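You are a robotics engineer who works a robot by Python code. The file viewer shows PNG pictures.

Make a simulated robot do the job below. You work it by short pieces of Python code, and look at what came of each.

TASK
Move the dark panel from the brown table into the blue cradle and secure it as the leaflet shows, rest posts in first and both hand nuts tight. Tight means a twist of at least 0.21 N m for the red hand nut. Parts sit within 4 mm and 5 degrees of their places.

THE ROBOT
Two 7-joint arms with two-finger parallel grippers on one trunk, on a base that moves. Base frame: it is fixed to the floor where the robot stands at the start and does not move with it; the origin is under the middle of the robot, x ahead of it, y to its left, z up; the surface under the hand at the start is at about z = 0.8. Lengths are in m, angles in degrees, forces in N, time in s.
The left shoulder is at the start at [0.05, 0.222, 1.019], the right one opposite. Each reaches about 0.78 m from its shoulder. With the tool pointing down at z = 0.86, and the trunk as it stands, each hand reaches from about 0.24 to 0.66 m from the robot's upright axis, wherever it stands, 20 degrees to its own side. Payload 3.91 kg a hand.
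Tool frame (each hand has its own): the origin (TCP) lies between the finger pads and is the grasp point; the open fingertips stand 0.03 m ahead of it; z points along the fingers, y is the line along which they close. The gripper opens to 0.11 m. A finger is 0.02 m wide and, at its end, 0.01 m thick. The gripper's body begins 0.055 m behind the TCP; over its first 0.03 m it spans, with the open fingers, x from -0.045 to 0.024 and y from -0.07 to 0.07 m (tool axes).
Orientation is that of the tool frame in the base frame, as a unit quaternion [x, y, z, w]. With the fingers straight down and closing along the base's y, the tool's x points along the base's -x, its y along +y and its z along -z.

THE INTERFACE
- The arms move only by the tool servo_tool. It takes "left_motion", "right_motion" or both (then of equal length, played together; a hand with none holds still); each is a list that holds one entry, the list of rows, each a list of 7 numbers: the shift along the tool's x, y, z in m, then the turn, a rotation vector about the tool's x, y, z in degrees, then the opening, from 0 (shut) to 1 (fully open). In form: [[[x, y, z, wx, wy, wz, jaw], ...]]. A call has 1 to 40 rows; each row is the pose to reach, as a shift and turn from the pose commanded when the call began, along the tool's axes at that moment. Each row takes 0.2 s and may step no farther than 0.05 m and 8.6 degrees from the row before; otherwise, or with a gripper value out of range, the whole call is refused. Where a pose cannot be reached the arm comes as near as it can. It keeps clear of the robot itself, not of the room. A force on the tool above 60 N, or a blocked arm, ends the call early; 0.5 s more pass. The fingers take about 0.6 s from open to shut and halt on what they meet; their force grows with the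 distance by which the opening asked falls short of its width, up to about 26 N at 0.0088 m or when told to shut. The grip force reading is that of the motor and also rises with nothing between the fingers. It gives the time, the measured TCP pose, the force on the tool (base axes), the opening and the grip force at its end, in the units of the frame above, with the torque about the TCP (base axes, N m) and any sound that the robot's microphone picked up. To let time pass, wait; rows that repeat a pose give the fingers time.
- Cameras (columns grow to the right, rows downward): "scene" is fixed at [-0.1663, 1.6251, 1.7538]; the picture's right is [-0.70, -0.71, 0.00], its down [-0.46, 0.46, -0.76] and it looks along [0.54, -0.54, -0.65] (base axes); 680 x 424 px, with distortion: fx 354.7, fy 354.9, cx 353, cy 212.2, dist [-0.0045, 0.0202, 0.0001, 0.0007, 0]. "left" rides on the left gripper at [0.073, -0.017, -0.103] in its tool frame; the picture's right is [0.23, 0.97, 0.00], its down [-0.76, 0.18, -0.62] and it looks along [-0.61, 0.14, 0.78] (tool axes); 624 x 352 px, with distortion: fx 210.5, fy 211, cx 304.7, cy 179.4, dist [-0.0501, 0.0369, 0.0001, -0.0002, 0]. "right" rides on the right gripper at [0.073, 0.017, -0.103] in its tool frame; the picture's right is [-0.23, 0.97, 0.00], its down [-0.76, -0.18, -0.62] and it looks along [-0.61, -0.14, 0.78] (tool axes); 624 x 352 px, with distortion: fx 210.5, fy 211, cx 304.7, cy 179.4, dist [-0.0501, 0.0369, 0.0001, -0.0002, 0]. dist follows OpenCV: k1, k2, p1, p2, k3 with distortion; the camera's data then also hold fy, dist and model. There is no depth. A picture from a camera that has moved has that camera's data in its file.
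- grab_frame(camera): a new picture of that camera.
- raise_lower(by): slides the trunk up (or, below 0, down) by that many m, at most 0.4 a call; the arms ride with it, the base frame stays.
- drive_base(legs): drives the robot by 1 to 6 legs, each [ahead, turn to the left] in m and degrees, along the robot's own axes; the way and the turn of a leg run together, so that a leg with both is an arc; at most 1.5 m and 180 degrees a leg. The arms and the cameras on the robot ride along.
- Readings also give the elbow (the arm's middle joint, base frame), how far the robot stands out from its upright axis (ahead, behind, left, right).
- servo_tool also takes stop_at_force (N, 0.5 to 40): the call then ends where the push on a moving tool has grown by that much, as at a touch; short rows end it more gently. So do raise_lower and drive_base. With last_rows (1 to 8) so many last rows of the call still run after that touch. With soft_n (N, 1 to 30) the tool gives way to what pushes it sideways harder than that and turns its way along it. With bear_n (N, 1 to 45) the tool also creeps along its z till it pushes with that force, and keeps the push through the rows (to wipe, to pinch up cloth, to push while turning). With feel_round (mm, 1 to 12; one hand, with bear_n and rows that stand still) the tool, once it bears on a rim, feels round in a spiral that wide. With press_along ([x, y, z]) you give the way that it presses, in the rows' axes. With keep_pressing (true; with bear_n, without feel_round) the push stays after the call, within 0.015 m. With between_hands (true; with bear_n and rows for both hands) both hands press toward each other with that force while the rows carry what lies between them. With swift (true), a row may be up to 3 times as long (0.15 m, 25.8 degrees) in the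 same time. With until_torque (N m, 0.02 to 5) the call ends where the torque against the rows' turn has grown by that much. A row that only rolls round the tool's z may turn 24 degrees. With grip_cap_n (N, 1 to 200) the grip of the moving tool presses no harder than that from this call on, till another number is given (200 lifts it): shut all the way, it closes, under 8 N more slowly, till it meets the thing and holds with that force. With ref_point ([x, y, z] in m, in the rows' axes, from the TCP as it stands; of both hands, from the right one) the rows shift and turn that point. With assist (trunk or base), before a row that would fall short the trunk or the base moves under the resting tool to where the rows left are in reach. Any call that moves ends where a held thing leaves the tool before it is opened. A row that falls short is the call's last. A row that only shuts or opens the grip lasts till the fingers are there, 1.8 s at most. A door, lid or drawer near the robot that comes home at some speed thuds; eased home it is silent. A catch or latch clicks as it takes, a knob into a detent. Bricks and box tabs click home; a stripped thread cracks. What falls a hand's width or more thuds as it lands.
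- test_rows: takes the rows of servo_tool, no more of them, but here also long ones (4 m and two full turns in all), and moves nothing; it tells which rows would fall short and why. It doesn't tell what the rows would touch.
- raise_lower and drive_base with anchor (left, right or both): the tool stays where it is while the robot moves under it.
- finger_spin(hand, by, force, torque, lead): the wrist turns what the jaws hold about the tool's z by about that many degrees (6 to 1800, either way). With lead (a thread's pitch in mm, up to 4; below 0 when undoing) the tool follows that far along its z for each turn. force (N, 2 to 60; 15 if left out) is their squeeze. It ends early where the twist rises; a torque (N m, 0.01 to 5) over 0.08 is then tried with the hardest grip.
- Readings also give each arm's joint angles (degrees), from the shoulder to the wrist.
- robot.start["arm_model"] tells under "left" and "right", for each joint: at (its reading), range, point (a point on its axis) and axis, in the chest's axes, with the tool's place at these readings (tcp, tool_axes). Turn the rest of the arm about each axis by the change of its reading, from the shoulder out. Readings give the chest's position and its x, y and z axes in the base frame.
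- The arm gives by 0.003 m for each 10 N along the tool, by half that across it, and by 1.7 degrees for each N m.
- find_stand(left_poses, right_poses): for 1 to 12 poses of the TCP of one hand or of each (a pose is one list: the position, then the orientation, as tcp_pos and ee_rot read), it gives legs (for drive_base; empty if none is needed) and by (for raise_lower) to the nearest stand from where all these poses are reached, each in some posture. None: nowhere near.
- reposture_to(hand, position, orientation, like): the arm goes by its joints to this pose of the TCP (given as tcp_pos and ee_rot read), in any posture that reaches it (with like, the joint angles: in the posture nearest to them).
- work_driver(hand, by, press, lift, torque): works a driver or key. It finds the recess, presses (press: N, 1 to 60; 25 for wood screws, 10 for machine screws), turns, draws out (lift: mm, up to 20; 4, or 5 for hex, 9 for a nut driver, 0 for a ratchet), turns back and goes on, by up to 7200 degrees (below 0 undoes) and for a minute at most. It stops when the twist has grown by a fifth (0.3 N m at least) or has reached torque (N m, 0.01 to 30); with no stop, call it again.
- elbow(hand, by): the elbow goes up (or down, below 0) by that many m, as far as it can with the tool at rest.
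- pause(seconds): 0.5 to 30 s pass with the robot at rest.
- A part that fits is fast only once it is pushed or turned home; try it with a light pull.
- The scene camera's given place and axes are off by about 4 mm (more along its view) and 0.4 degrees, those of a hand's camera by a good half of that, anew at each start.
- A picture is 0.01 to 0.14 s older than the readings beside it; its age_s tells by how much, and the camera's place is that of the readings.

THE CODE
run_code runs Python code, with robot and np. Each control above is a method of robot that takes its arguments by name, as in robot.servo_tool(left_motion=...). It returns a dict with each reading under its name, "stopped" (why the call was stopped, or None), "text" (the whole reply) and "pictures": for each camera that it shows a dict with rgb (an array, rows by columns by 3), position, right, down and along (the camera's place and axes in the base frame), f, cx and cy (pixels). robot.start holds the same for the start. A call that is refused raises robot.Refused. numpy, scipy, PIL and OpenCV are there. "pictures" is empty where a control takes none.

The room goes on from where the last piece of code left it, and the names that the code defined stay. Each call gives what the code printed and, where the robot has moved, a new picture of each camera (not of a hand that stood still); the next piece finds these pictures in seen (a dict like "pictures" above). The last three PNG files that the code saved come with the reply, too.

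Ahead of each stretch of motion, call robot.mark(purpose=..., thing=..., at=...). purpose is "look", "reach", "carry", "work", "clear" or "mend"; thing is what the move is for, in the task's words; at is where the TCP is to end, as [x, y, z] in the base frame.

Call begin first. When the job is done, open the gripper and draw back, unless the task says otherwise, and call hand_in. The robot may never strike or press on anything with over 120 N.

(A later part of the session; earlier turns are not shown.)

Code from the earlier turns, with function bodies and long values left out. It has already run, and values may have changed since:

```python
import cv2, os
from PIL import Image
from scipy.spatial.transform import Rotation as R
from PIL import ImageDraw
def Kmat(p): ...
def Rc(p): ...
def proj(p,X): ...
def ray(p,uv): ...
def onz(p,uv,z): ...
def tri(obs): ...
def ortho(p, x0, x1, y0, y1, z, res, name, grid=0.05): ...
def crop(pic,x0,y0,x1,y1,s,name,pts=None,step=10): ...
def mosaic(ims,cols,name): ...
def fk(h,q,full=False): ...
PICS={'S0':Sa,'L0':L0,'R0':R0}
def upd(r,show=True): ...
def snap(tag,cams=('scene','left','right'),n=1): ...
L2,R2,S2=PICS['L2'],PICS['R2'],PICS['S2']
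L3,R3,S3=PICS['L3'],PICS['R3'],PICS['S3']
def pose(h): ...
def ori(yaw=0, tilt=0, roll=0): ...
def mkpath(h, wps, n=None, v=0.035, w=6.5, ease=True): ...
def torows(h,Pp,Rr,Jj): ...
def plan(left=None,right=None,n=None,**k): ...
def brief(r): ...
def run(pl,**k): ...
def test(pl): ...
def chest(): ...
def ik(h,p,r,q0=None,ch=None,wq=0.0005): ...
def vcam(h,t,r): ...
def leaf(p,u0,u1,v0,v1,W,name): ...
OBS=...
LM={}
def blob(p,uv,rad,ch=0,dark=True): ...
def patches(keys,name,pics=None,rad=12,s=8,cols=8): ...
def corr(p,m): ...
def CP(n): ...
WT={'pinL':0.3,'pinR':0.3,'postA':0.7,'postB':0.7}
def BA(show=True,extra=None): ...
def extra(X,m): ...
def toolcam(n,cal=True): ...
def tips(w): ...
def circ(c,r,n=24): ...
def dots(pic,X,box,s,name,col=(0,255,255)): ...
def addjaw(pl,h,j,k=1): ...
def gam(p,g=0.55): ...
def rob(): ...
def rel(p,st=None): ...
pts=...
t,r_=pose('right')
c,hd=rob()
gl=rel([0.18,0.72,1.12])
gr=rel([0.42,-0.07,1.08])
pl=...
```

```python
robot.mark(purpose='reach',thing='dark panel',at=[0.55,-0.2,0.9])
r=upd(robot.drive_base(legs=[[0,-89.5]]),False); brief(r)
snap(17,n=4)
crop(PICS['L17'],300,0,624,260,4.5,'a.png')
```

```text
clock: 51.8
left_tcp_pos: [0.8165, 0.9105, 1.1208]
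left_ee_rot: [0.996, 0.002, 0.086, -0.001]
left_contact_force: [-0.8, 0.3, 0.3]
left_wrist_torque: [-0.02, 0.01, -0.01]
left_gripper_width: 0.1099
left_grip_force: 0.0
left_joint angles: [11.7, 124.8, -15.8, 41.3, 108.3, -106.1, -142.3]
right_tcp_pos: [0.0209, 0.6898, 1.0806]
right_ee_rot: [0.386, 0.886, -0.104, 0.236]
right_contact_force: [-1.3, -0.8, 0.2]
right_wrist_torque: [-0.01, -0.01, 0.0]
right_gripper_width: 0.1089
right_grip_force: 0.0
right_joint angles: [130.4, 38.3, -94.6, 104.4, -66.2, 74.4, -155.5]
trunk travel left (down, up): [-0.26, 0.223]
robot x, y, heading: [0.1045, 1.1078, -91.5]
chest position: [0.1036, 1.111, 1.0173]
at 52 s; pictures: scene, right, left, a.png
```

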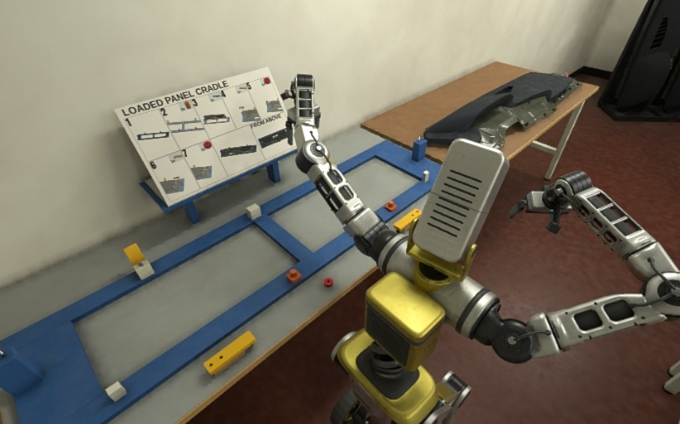

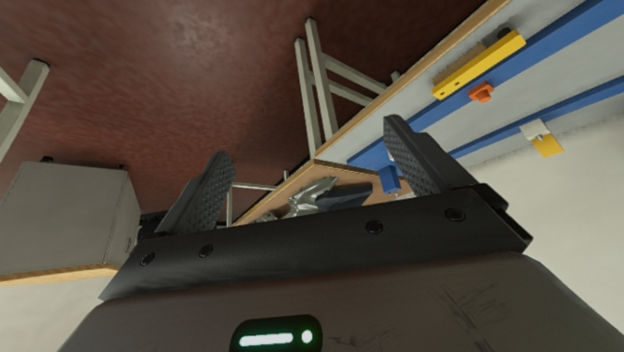

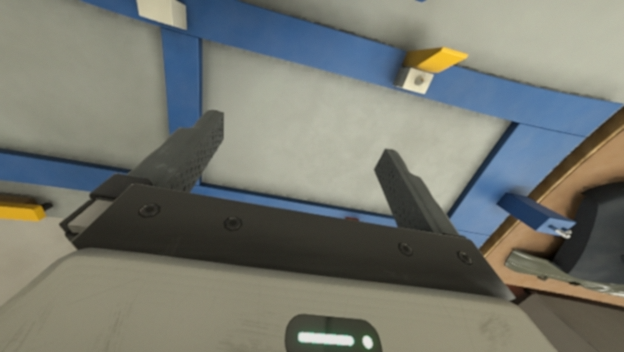

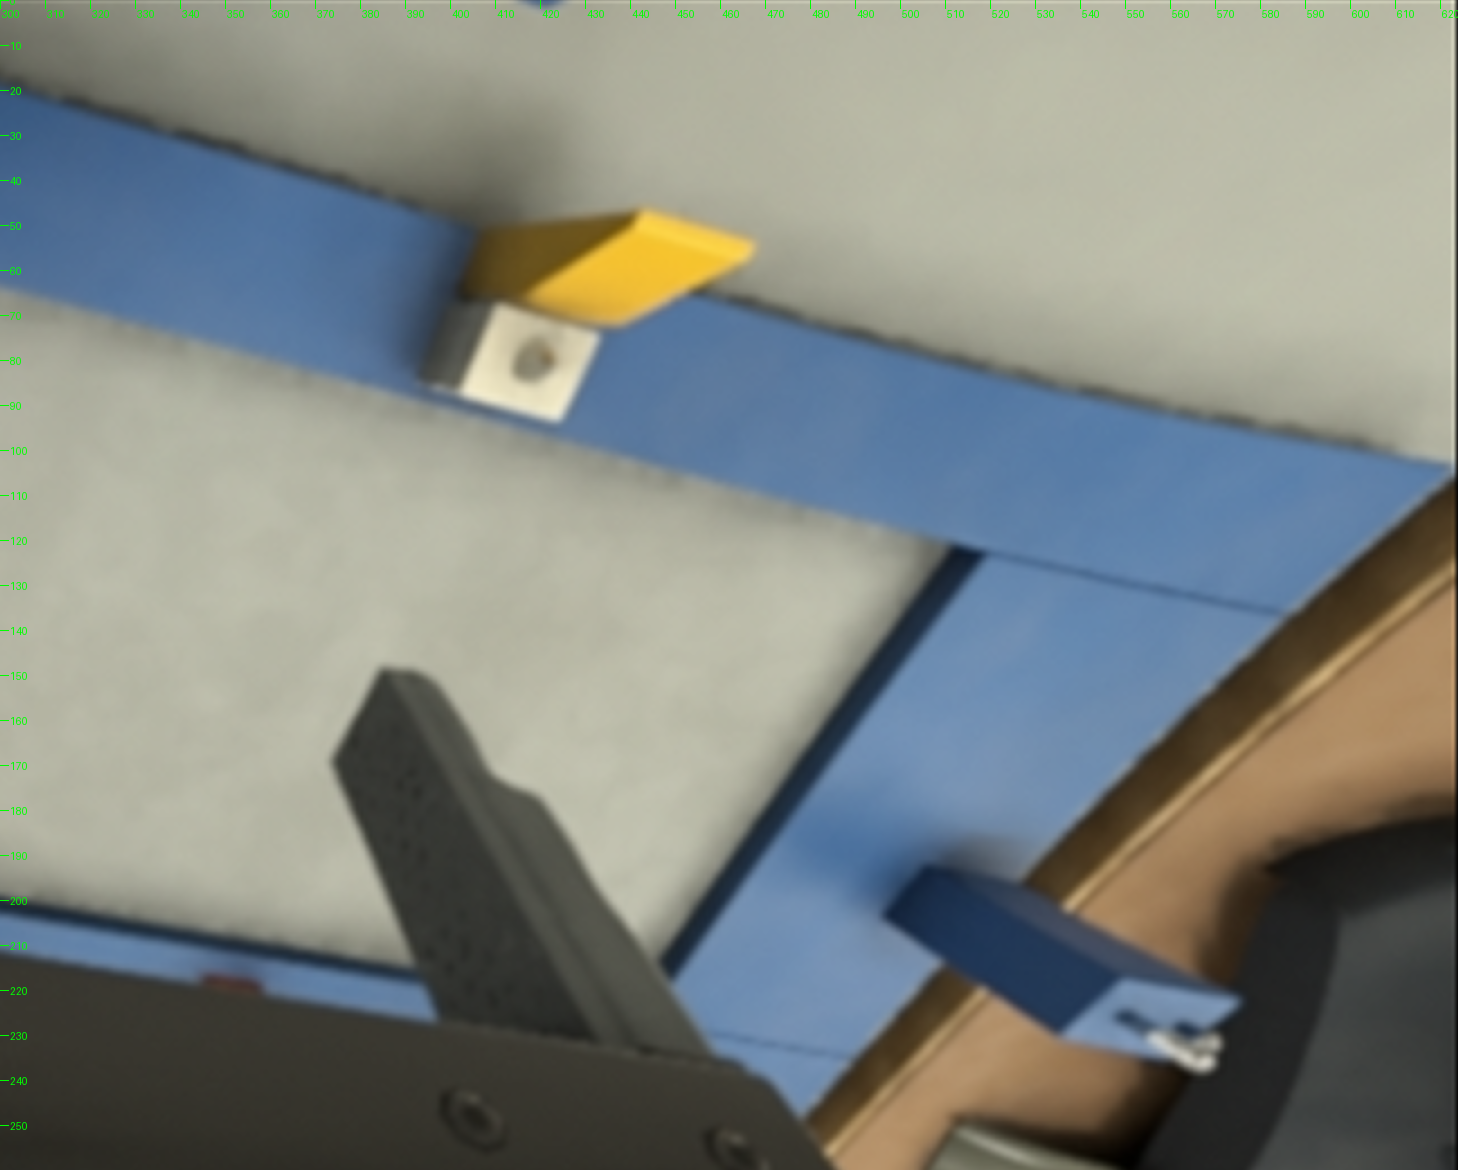

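```python
R17=CP('R17'); print('cabinet',onz(R17,[(126,167),(47,159)],0),onz(R17,[(115,268),(0,280)],0.8), onz(R17,[(40,62)],0))
r=upd(robot.drive_base(legs=[[0.85,0]]),False); brief(r)
snap(18,n=4)
crop(gam(PICS['L18'],0.7),150,0,624,280,3.3,'a.png',step=20)
crop(gam(PICS['R18'],0.7),150,0,624,280,3.3,'b.png',step=20)
```

```text
cabinet [[-0.4999 -1.7728  0.    ]
 [-1.0121 -1.7825  0.    ]] [[-0.8011 -4.4989  0.8   ]
 [-1.7225 -3.953   0.8   ]] [-0.6819 -0.5586  0.    ]
clock: 56.4
left_tcp_pos: [0.7979, 0.0585, 1.1199]
left_ee_rot: [0.996, 0.007, 0.086, 0.0]
left_contact_force: [-0.1, 0.2, 0.7]
left_wrist_torque: [0.0, 0.02, -0.01]
left_gripper_width: 0.1099
left_grip_force: 0.1
left_joint angles: [11.7, 124.8, -15.8, 41.2, 108.3, -106.1, -142.3]
right_tcp_pos: [0.0046, -0.1691, 1.0811]
right_ee_rot: [0.381, 0.888, -0.103, 0.237]
right_contact_force: [-0.1, 0.0, -0.6]
right_wrist_torque: [-0.03, 0.0, -0.01]
right_gripper_width: 0.1089
right_grip_force: 0.0
right_joint angles: [130.4, 38.3, -94.5, 104.4, -66.2, 74.4, -155.5]
trunk travel left (down, up): [-0.26, 0.223]
robot x, y, heading: [0.0856, 0.2467, -91.1]
chest position: [0.0828, 0.251, 1.0181]
at 56 s; pictures: scene, right, left, a.png, b.png
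```

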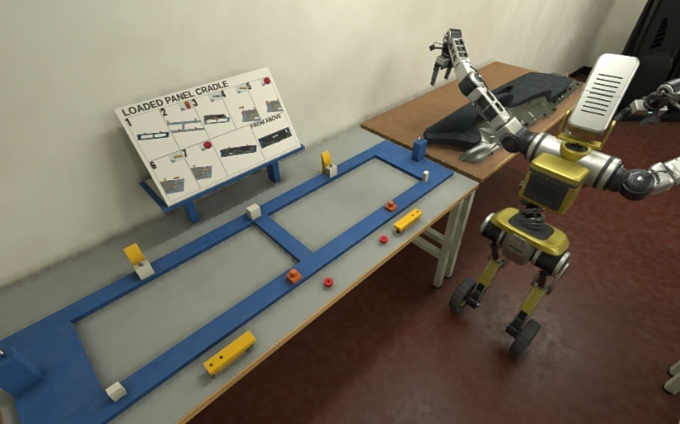

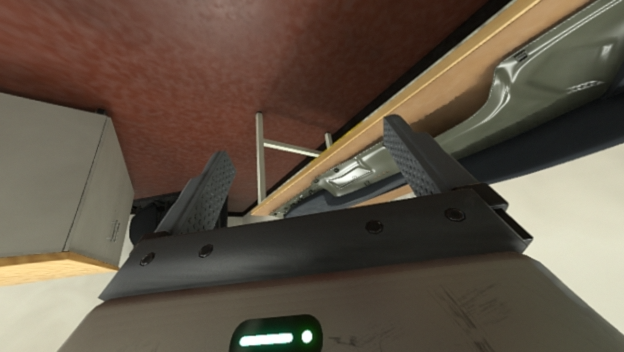

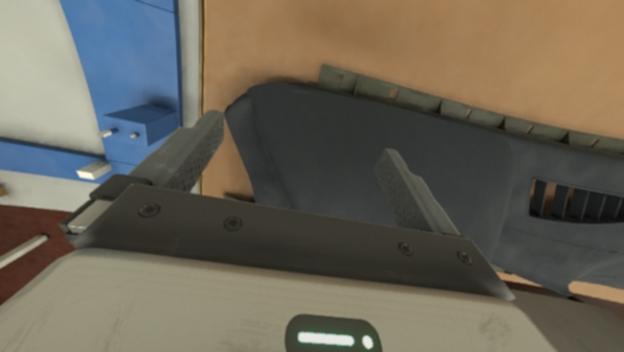

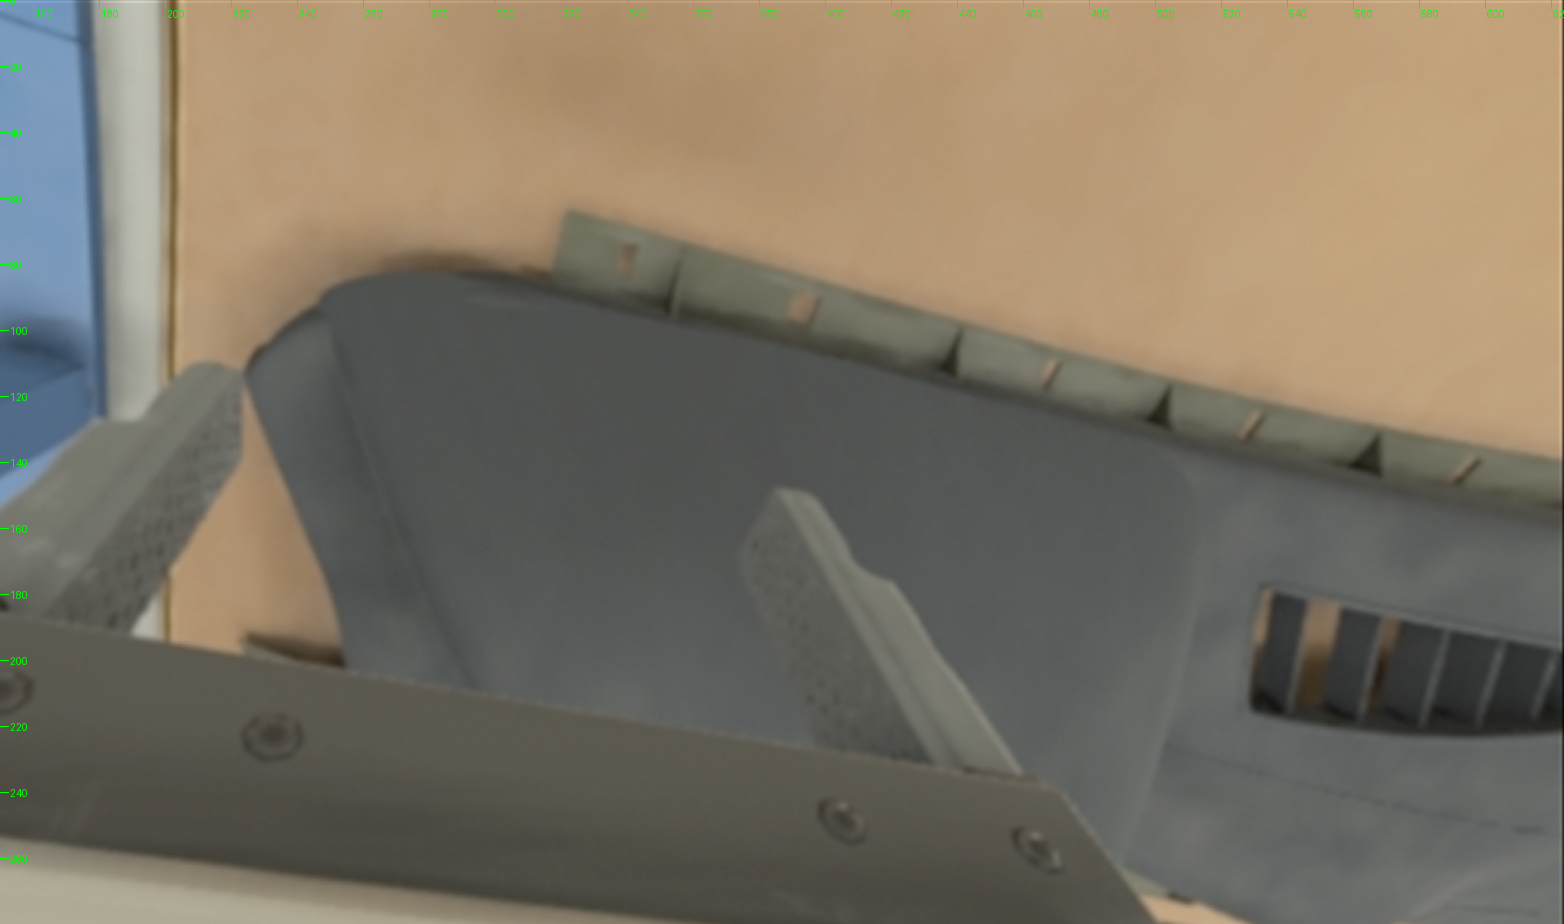

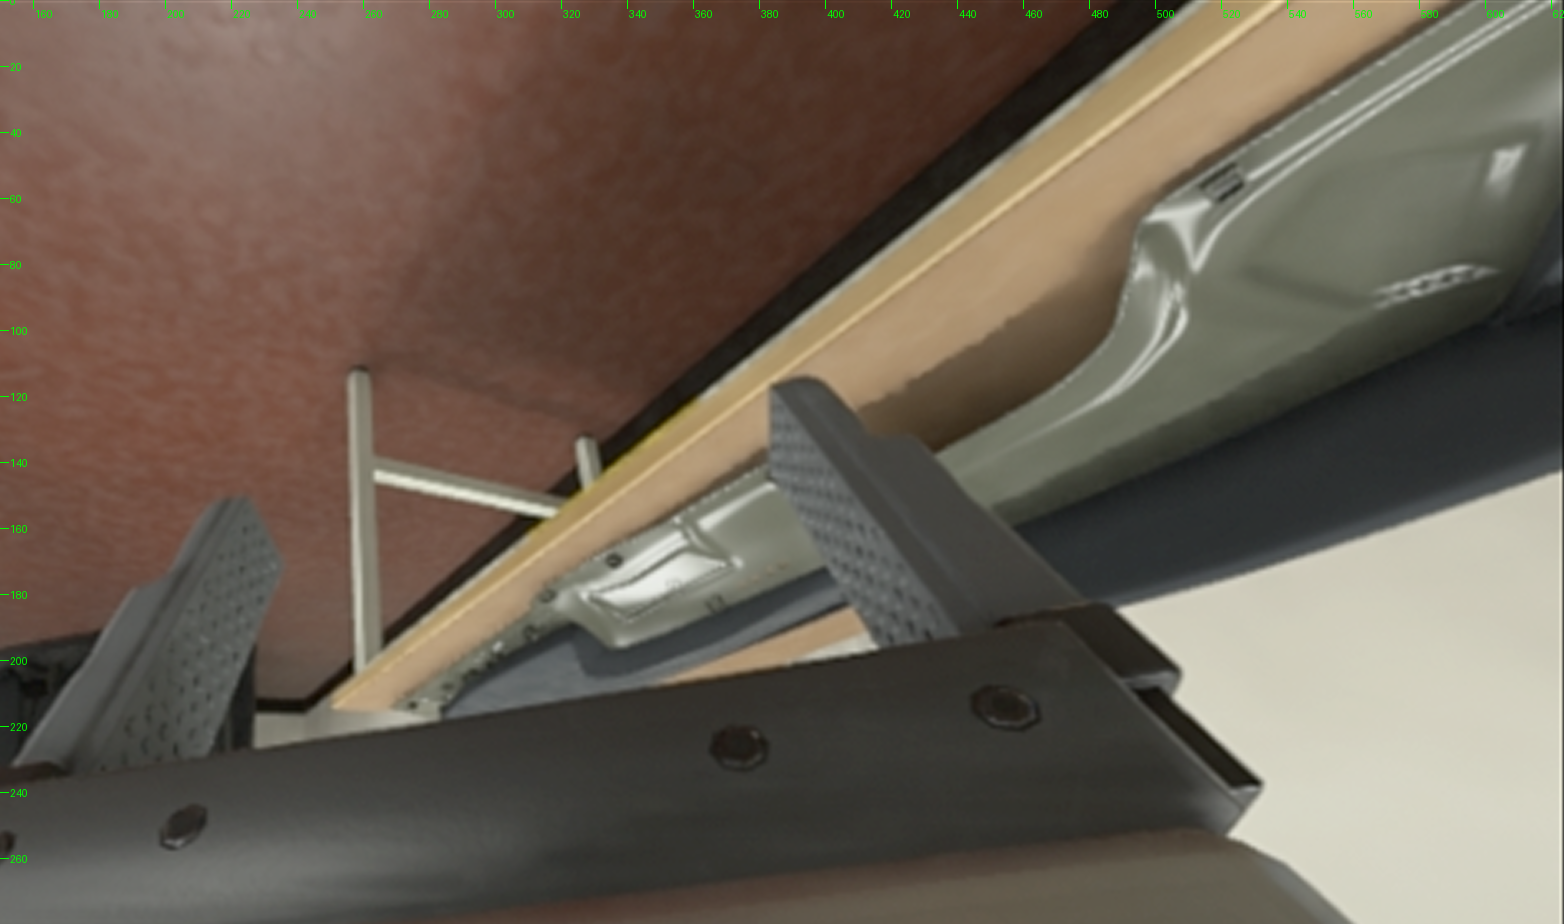

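```python
r=upd(robot.drive_base(legs=[[0.42,0]]),False); brief(r)
snap(19,n=4)
crop(gam(PICS['L19'],0.7),0,0,624,280,2.55,'a.png',step=20)
crop(gam(PICS['R19'],0.7),200,0,624,240,3.7,'b.png',step=20)
ortho(gam(CP('L19'),0.7),0.45,0.95,-1.3,0.25,0.9,0.001,'c.png',0.1)
```

```text
clock: 58.9
left_tcp_pos: [0.7895, -0.3697, 1.1209]
left_ee_rot: [0.996, 0.007, 0.087, -0.002]
left_contact_force: [0.5, -0.9, 0.0]
left_wrist_torque: [0.06, 0.0, 0.05]
left_gripper_width: 0.1099
left_grip_force: 0.1
left_joint angles: [11.7, 124.8, -15.8, 41.2, 108.3, -106.1, -142.3]
right_tcp_pos: [-0.003, -0.5991, 1.0793]
right_ee_rot: [0.38, 0.888, -0.101, 0.236]
right_contact_force: [0.7, -0.5, -0.2]
right_wrist_torque: [0.04, 0.04, 0.01]
right_gripper_width: 0.1089
right_grip_force: 0.1
right_joint angles: [130.4, 38.3, -94.6, 104.4, -66.2, 74.4, -155.5]
trunk travel left (down, up): [-0.26, 0.223]
robot x, y, heading: [0.0779, -0.1756, -91.1]
chest position: [0.076, -0.1766, 1.0173]
at 59 s; pictures: scene, right, left, a.png, b.png, c.png
```

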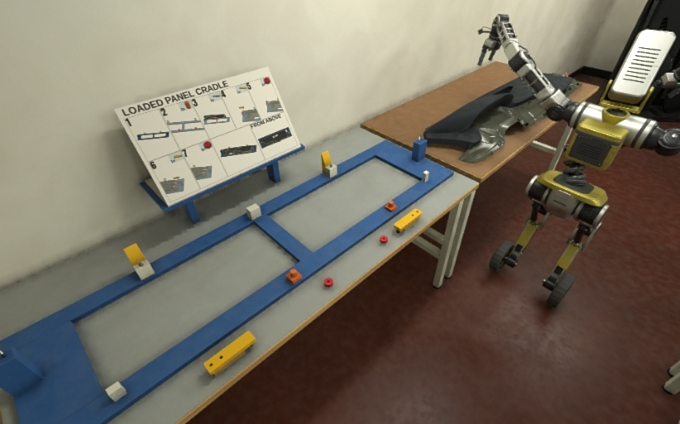

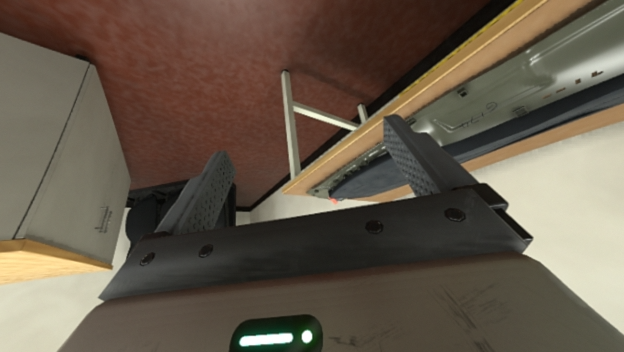

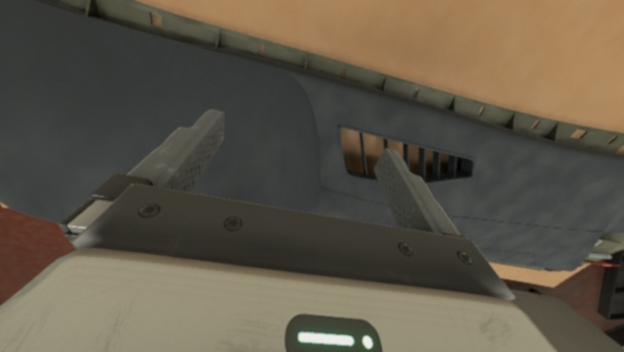

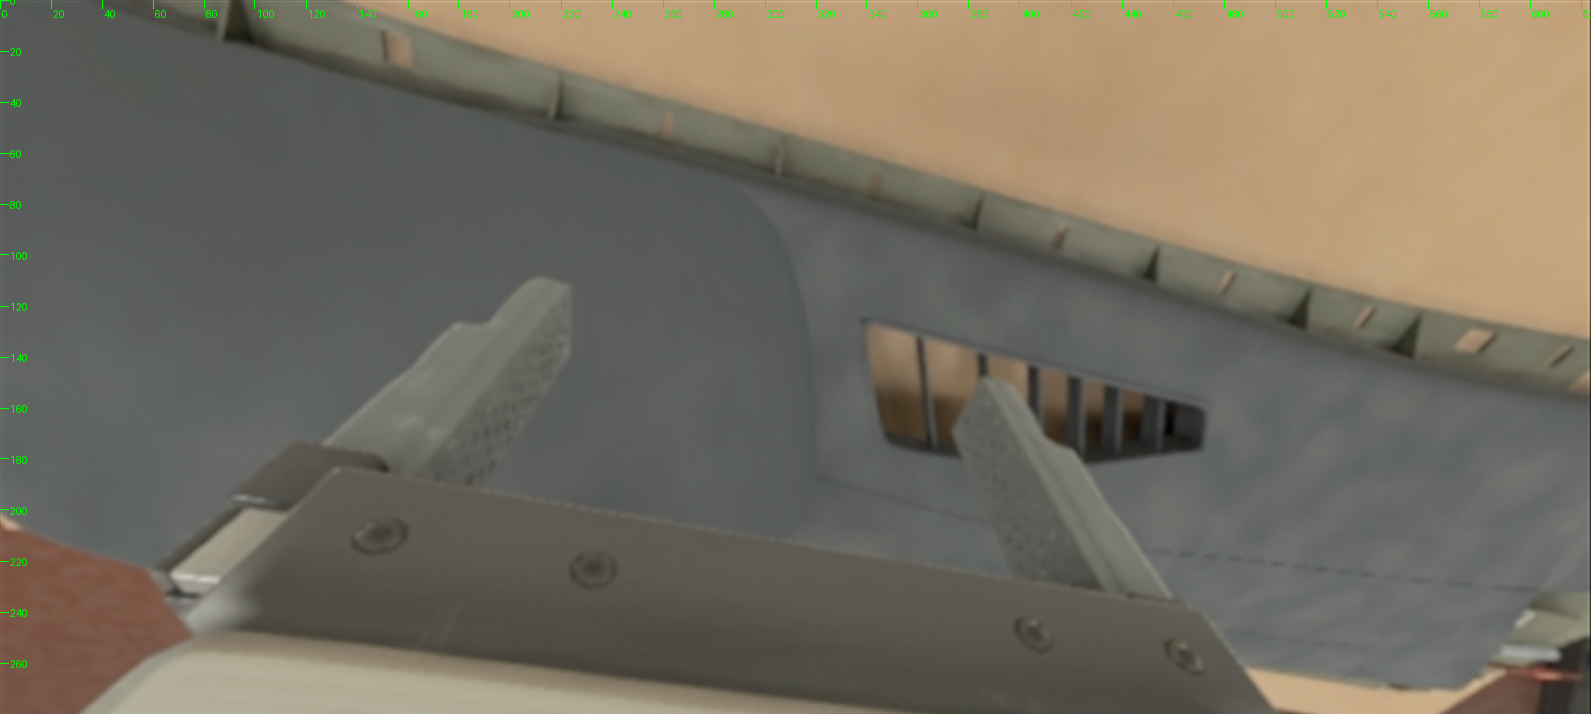

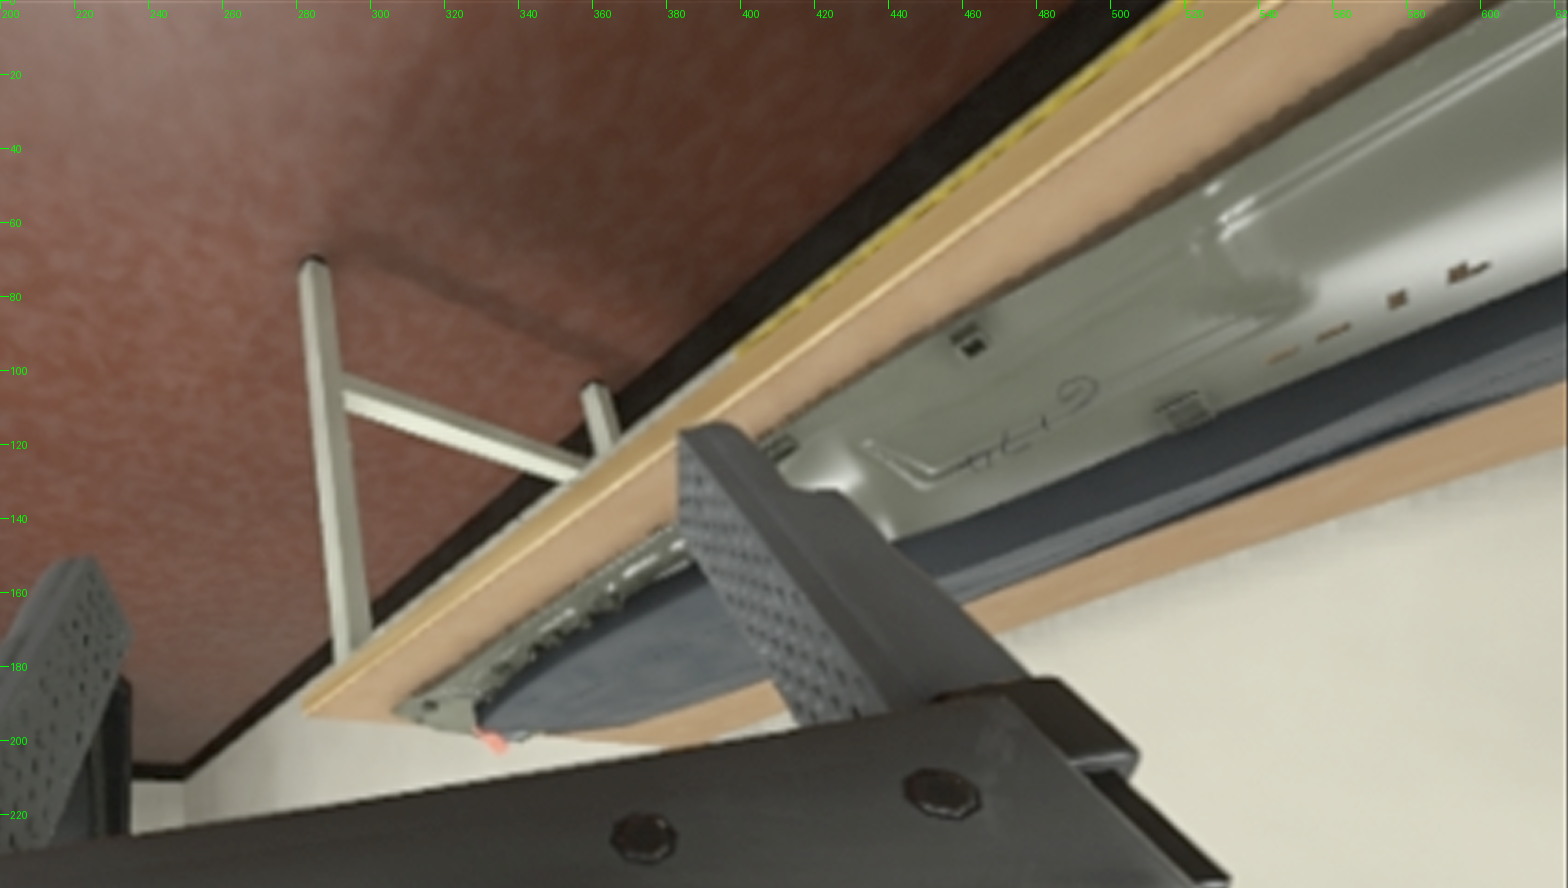

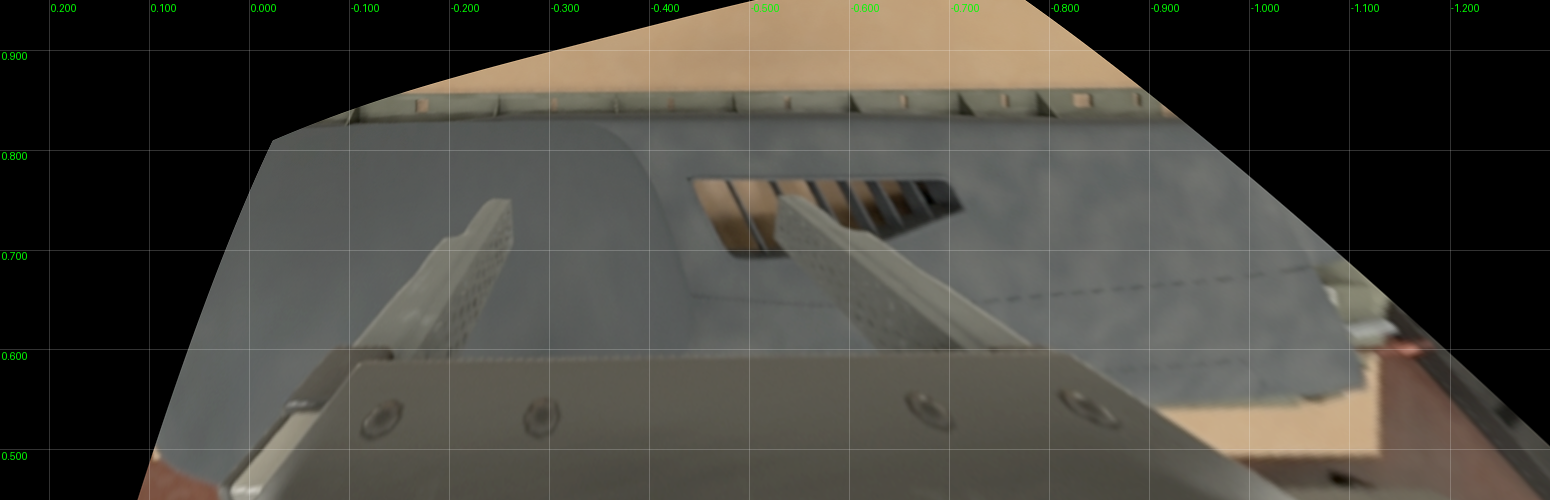

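```python
r=upd(robot.drive_base(legs=[[0.35,0]]),False); brief(r)
snap(20,n=4)
crop(gam(PICS['L20'],0.7),0,0,624,280,2.55,'a.png',step=20)
crop(gam(PICS['R20'],0.7),250,0,624,240,4.2,'b.png',step=20)
ortho(gam(CP('L20'),0.7),0.45,0.95,-1.35,-0.2,0.89,0.00075,'c.png',0.1)
```

```text
clock: 61.4
left_tcp_pos: [0.7868, -0.7106, 1.1213]
left_ee_rot: [0.996, 0.012, 0.087, -0.001]
left_contact_force: [-0.7, -0.6, 0.2]
left_wrist_torque: [0.01, -0.01, 0.0]
left_gripper_width: 0.1099
left_grip_force: 0.0
left_joint angles: [11.7, 124.8, -15.8, 41.2, 108.3, -106.1, -142.3]
right_tcp_pos: [-0.0053, -0.9477, 1.0813]
right_ee_rot: [0.376, 0.89, -0.103, 0.236]
right_contact_force: [0.1, 0.5, 0.2]
right_wrist_torque: [0.02, 0.02, 0.0]
right_gripper_width: 0.1089
right_grip_force: 0.1
right_joint angles: [130.4, 38.3, -94.6, 104.5, -66.2, 74.4, -155.5]
trunk travel left (down, up): [-0.26, 0.223]
robot x, y, heading: [0.075, -0.5244, -90.3]
chest position: [0.0695, -0.5244, 1.0182]
at 61 s; pictures: scene, right, left, a.png, b.png, c.png
```

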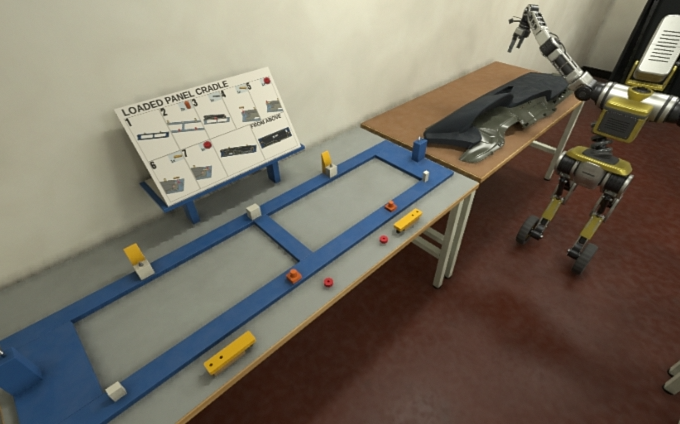

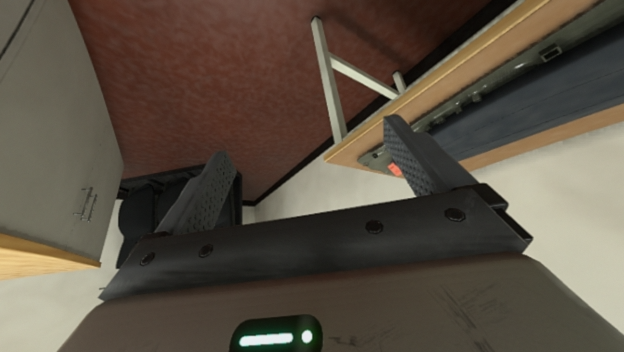

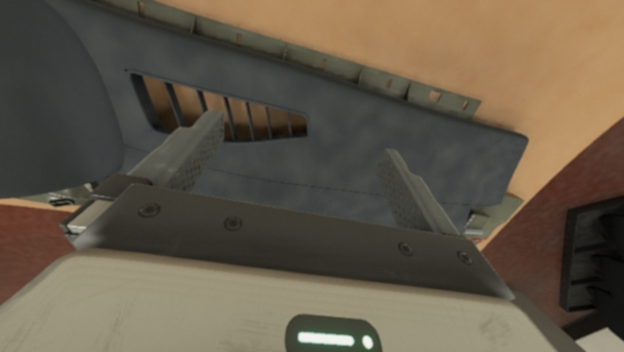

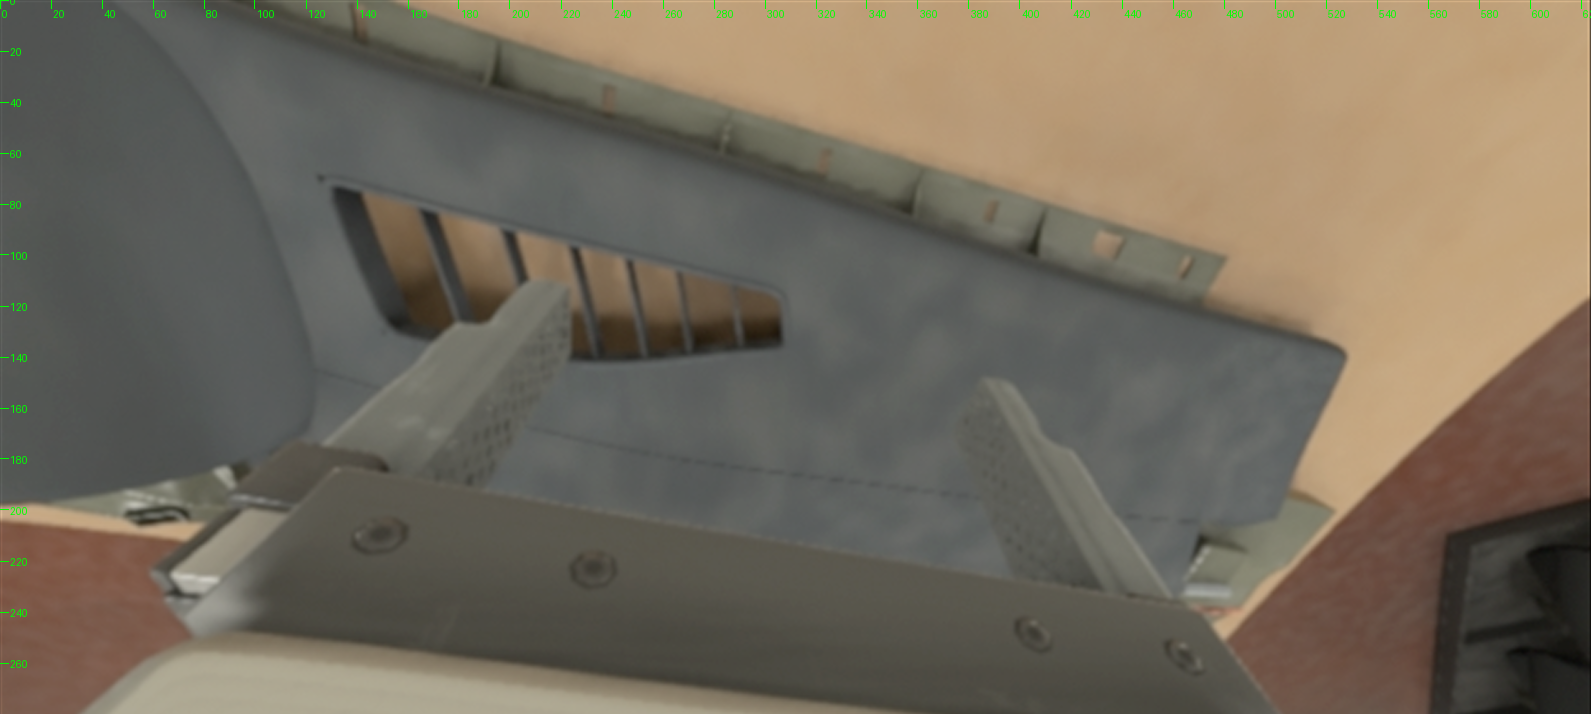

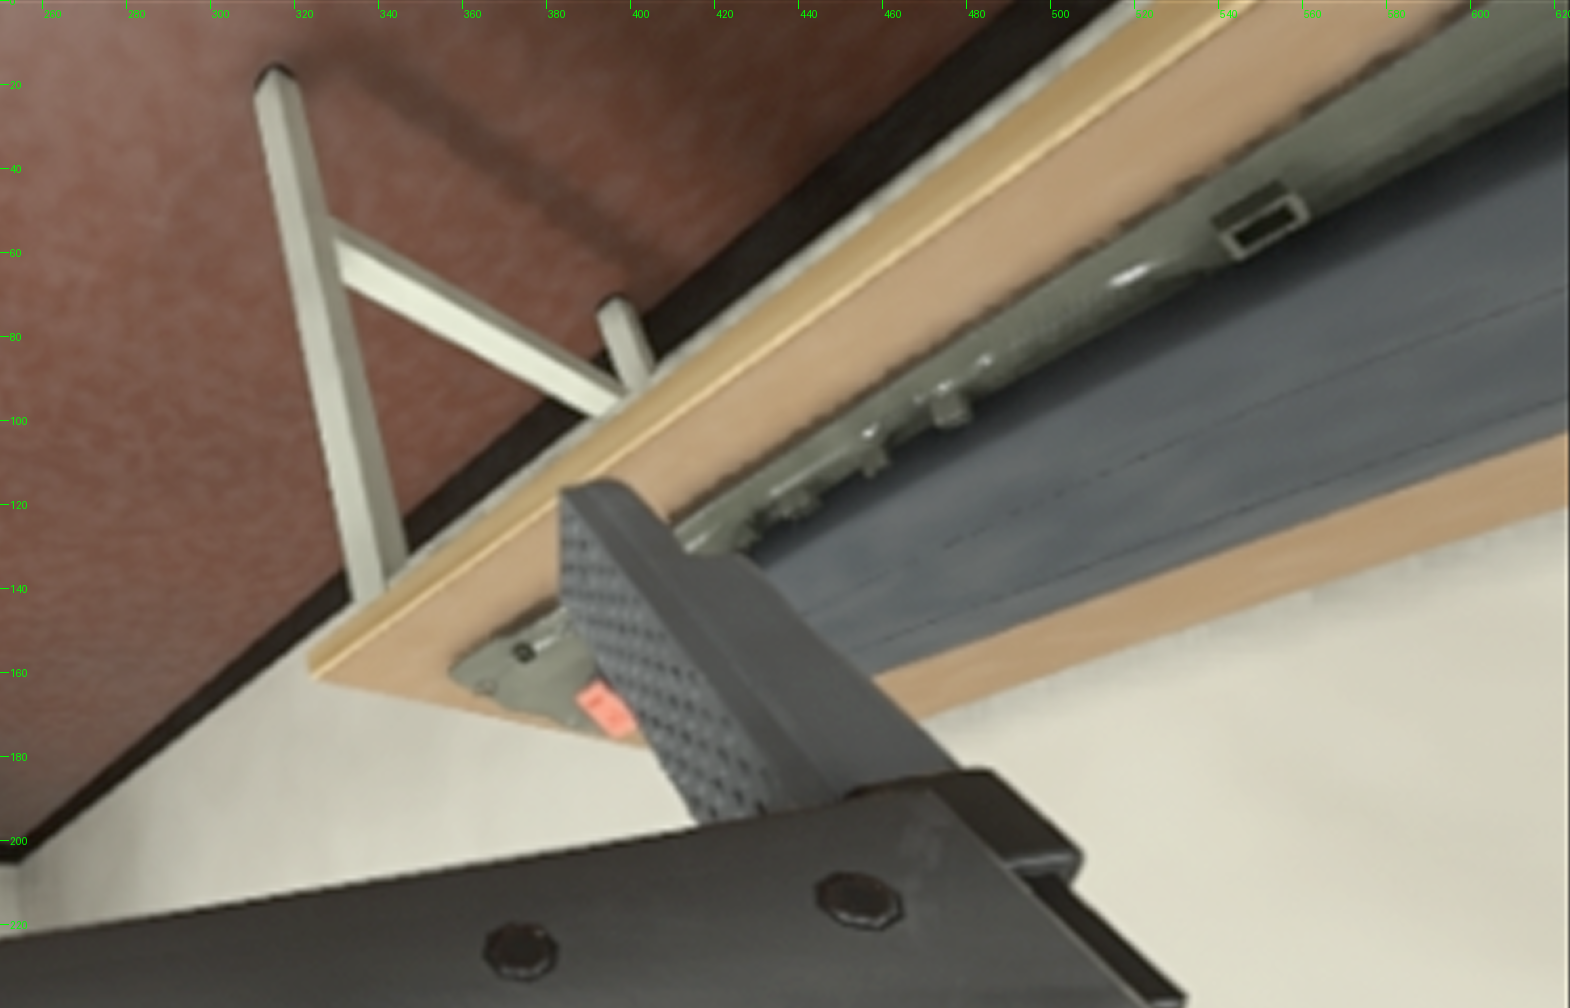

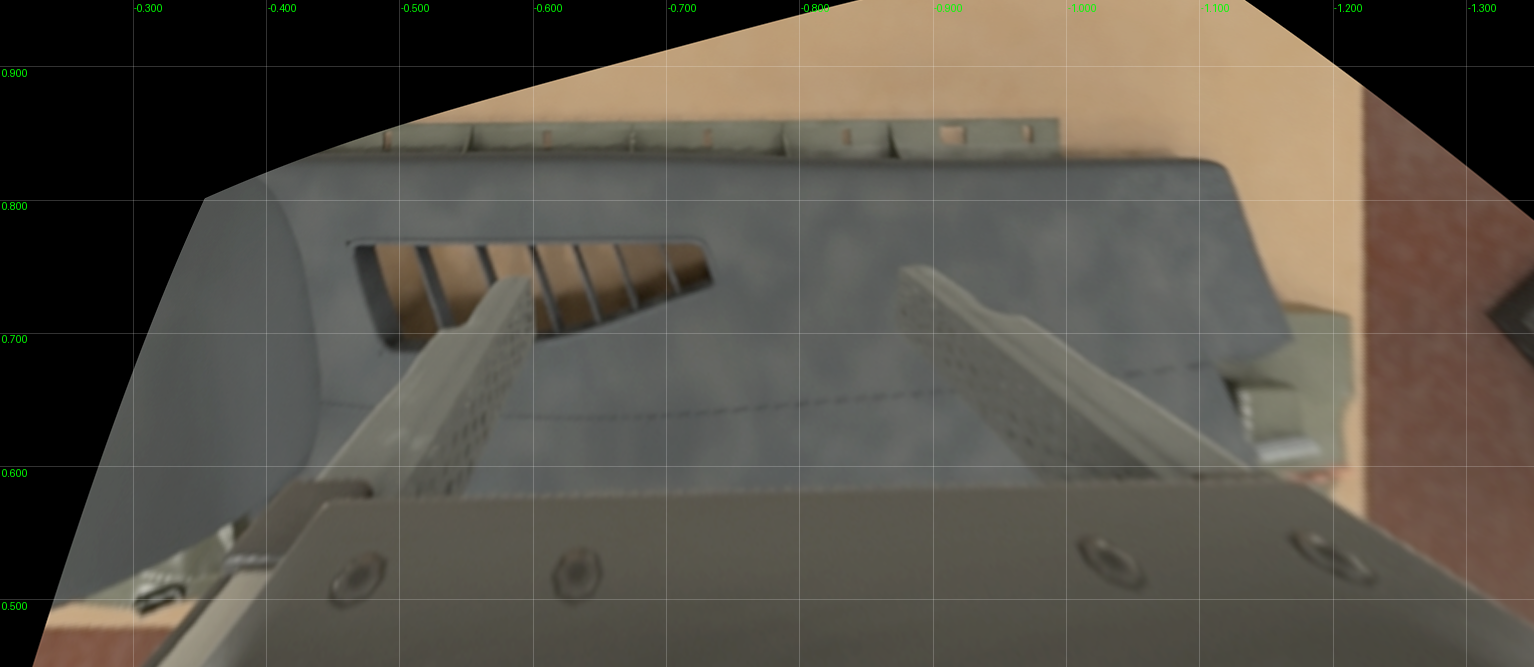

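```python
def rb(p):
    q=dict(p); a=p['rgb'].astype(np.float32); q['rgb']=a; return q
SL={'s0':{'L18':(340,78)},'s1':{'L18':(393,93),'L19':(156,19.5)},'s2':{'L18':(468,113.5),'L19':(261.5,49.5)},'s3':{'L18':(529.5,129),'L19':(343,72)},
's4':{'L18':(594,142),'L19':(416,93),'L20':(141,11)},'s5':{'L19':(481,110.5),'L20':(238.7,39)},'s6':{'L19':(535,124.5),'L20':(323.5,63.5)},'s7':{'L19':(578.5,133.5),'L20':(434.7,96)},'s8':{'L19':(612,139.5),'L20':(465,104.5)}}
for k,o in SL.items():
    if len(o)>1: print(k,*tri([(CP(n),uv) for n,uv in o.items()]))
for n,uvs in(('L18',[(340,78),(393,93),(468,113.5),(529.5,129),(594,142)]),('L19',[(156,19.5),(261.5,49.5),(343,72),(416,93),(481,110.5),(535,124.5),(578.5,133.5),(612,139.5)]),('L20',[(141,11),(238.7,39),(323.5,63.5),(389,83),(434.7,96),(465,104.5)])):
    print(n,onz(CP(n),uvs,0.815)[:,:2].round(3).tolist())
a=ortho(gam(CP('L18'),0.7),0.78,0.90,-0.55,0.1,0.815,0.0004,None,0.05);b=ortho(gam(CP('L19'),0.7),0.78,0.90,-0.55,0.1,0.815,0.0004,None,0.05)
c_=ortho(gam(CP('L19'),0.7),0.78,0.90,-1.1,-0.45,0.815,0.0004,None,0.05);d=ortho(gam(CP('L20'),0.7),0.78,0.90,-1.1,-0.45,0.815,0.0004,None,0.05)
mosaic([a,b,c_,d],1,'a.png')
```

```text
s1 [ 0.8453 -0.1192  0.804 ] [array([ 0.2, -0.5]), array([0.1, 0.7])]
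s2 [ 0.8468 -0.2898  0.805 ] [array([ 0.2, -0.2]), array([-0. ,  0.3])]
s3 [ 0.8479 -0.4399  0.8048] [array([ 0.1, -0.2]), array([-0.1,  0.2])]
s4 [ 0.8462 -0.5074  0.89  ] [array([27.7,  7.1]), array([-21.3,  -5.5]), array([15.3,  1.7])]
s5 [ 0.8463 -0.6213  0.9363] [array([-0.8,  1.2]), array([ 0.2, -1.7])]
s6 [ 0.8471 -0.7274  0.9229] [array([-0.9,  1. ]), array([ 0.3, -1.2])]
s7 [ 0.8527 -0.9719  0.803 ] [array([-0.3,  0.2]), array([ 0.2, -0.3])]
s8 [ 0.8538 -1.0409  0.8045] [array([-0.2,  0.1]), array([ 0.1, -0.2])]
L18 [[0.844, -0.008], [0.845, -0.114], [0.846, -0.281], [0.848, -0.428], [0.849, -0.573]]
L19 [[0.846, -0.125], [0.847, -0.291], [0.848, -0.438], [0.849, -0.586], [0.851, -0.731], [0.852, -0.858], [0.853, -0.955], [0.854, -1.024]]
L20 [[0.844, -0.446], [0.848, -0.592], [0.849, -0.74], [0.85, -0.867], [0.852, -0.964], [0.853, -1.032]]
at 61 s; pictures: a.png
```

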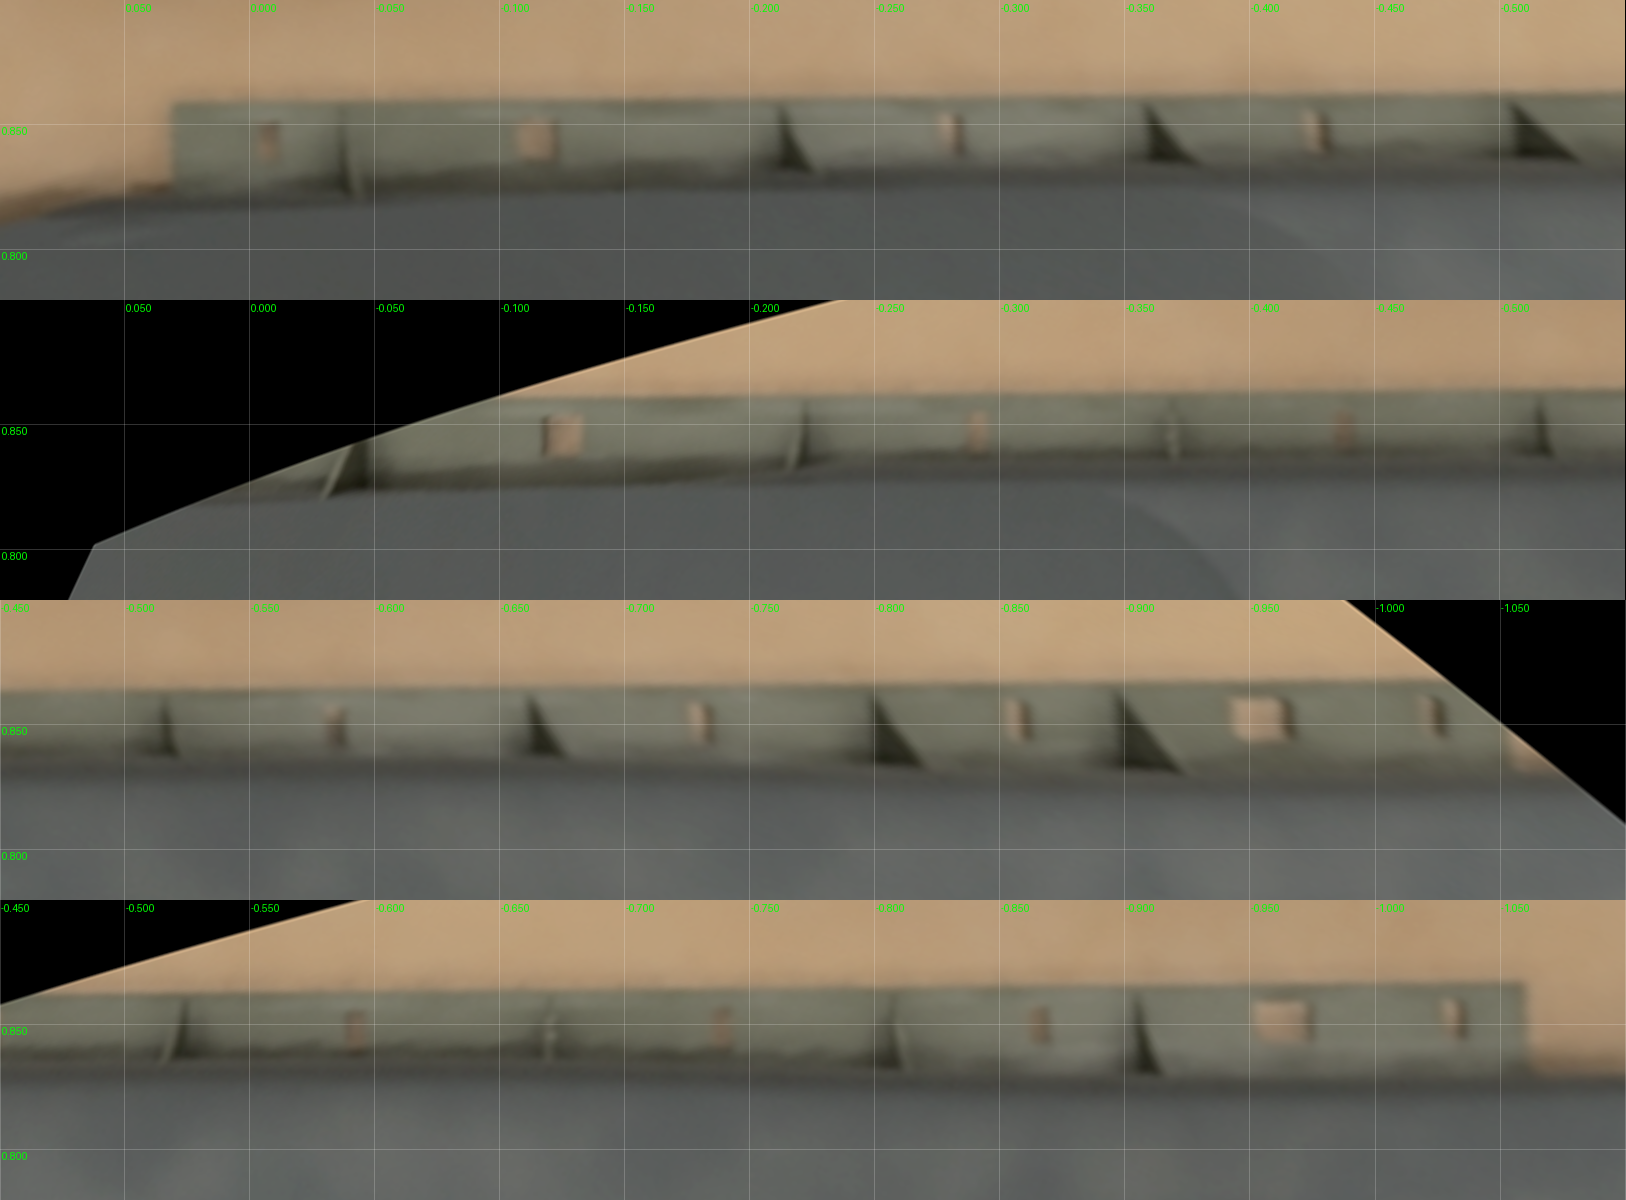

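```python
def look(n,X,half,W=520,g=0.6,pts=None,label=True):
    # virtual upright narrow view from picture n centred on X
    p=CP(n); d=np.array(X)-p['position']; D=np.linalg.norm(d); d/=D; rt=np.cross(d,[0,0,1]); rt/=np.linalg.norm(rt); dn=np.cross(d,rt)
    Hh=int(W*0.75); u,v=np.meshgrid((np.arange(W)-W/2)*2*half/W,(np.arange(Hh)-Hh/2)*2*half/W)
    uv=proj(p,(np.array(X)+u[...,None]*rt+v[...,None]*dn).reshape(-1,3)).astype(np.float32)
    im=Image.fromarray(cv2.remap(gam(p,g)['rgb'],uv[:,0].reshape(u.shape),uv[:,1].reshape(u.shape),cv2.INTER_CUBIC)); dr=ImageDraw.Draw(im); dr.text((4,4),n,fill=(255,0,255))
    if pts is not None:
        for q in np.atleast_2d(pts):
            e=q-p['position']; e=e*D/(e@d); a,b=e@rt*W/2/half+W/2,e@dn*W/2/half+Hh/2; dr.ellipse([a-1.5,b-1.5,a+1.5,b+1.5],fill=(0,255,255))
    return im
mosaic([look(n,[0.57,-1.2,0.87],0.17) for n in('S2','R18','R19','R20','L19','L20')],3,'a.png')
mosaic([look(n,[0.58,-0.17,0.9],0.3,W=780) for n in('S2','R17','R18','R0')],2,'b.png')
print('tag',tri([(CP('S2'),(566.3,74)),(CP('R19'),(333,200)),(CP('R20'),(394.5,168.5)),(CP('L19'),(606,264.5))]))
print('corner',tri([(CP('S2'),(581.5,84)),(CP('R19'),(306,191.5)),(CP('R20'),(356.7,159.5))]))
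print('tablecorner',tri([(CP('S2'),(598.5,86)),(CP('R19'),(282,192.7)),(CP('R20'),(324,161.5))]))
print('skin corner',tri([(CP('S2'),(530,71.5)),(CP('L20'),(527,138))]))
```

```text
tag (array([ 0.5802, -1.2243,  0.8674]), [array([-0.2,  1.3]), array([0.5, 0.8]), array([-0.1,  2.6]), array([-3.5, -1.5])])
corner (array([ 0.4794, -1.2935,  0.809 ]), [array([-0.1,  0.9]), array([0.3, 0.7]), array([-0. ,  0.6])])
tablecorner (array([ 0.3878, -1.3651,  0.799 ]), [array([-0.1,  1.1]), array([0.4, 0.9]), array([0. , 0.6])])
skin corner (array([ 0.8202, -1.1816,  0.8421]), [array([-1.2,  0.5]), array([1.4, 3.7])])
at 61 s; pictures: a.png, b.png
```

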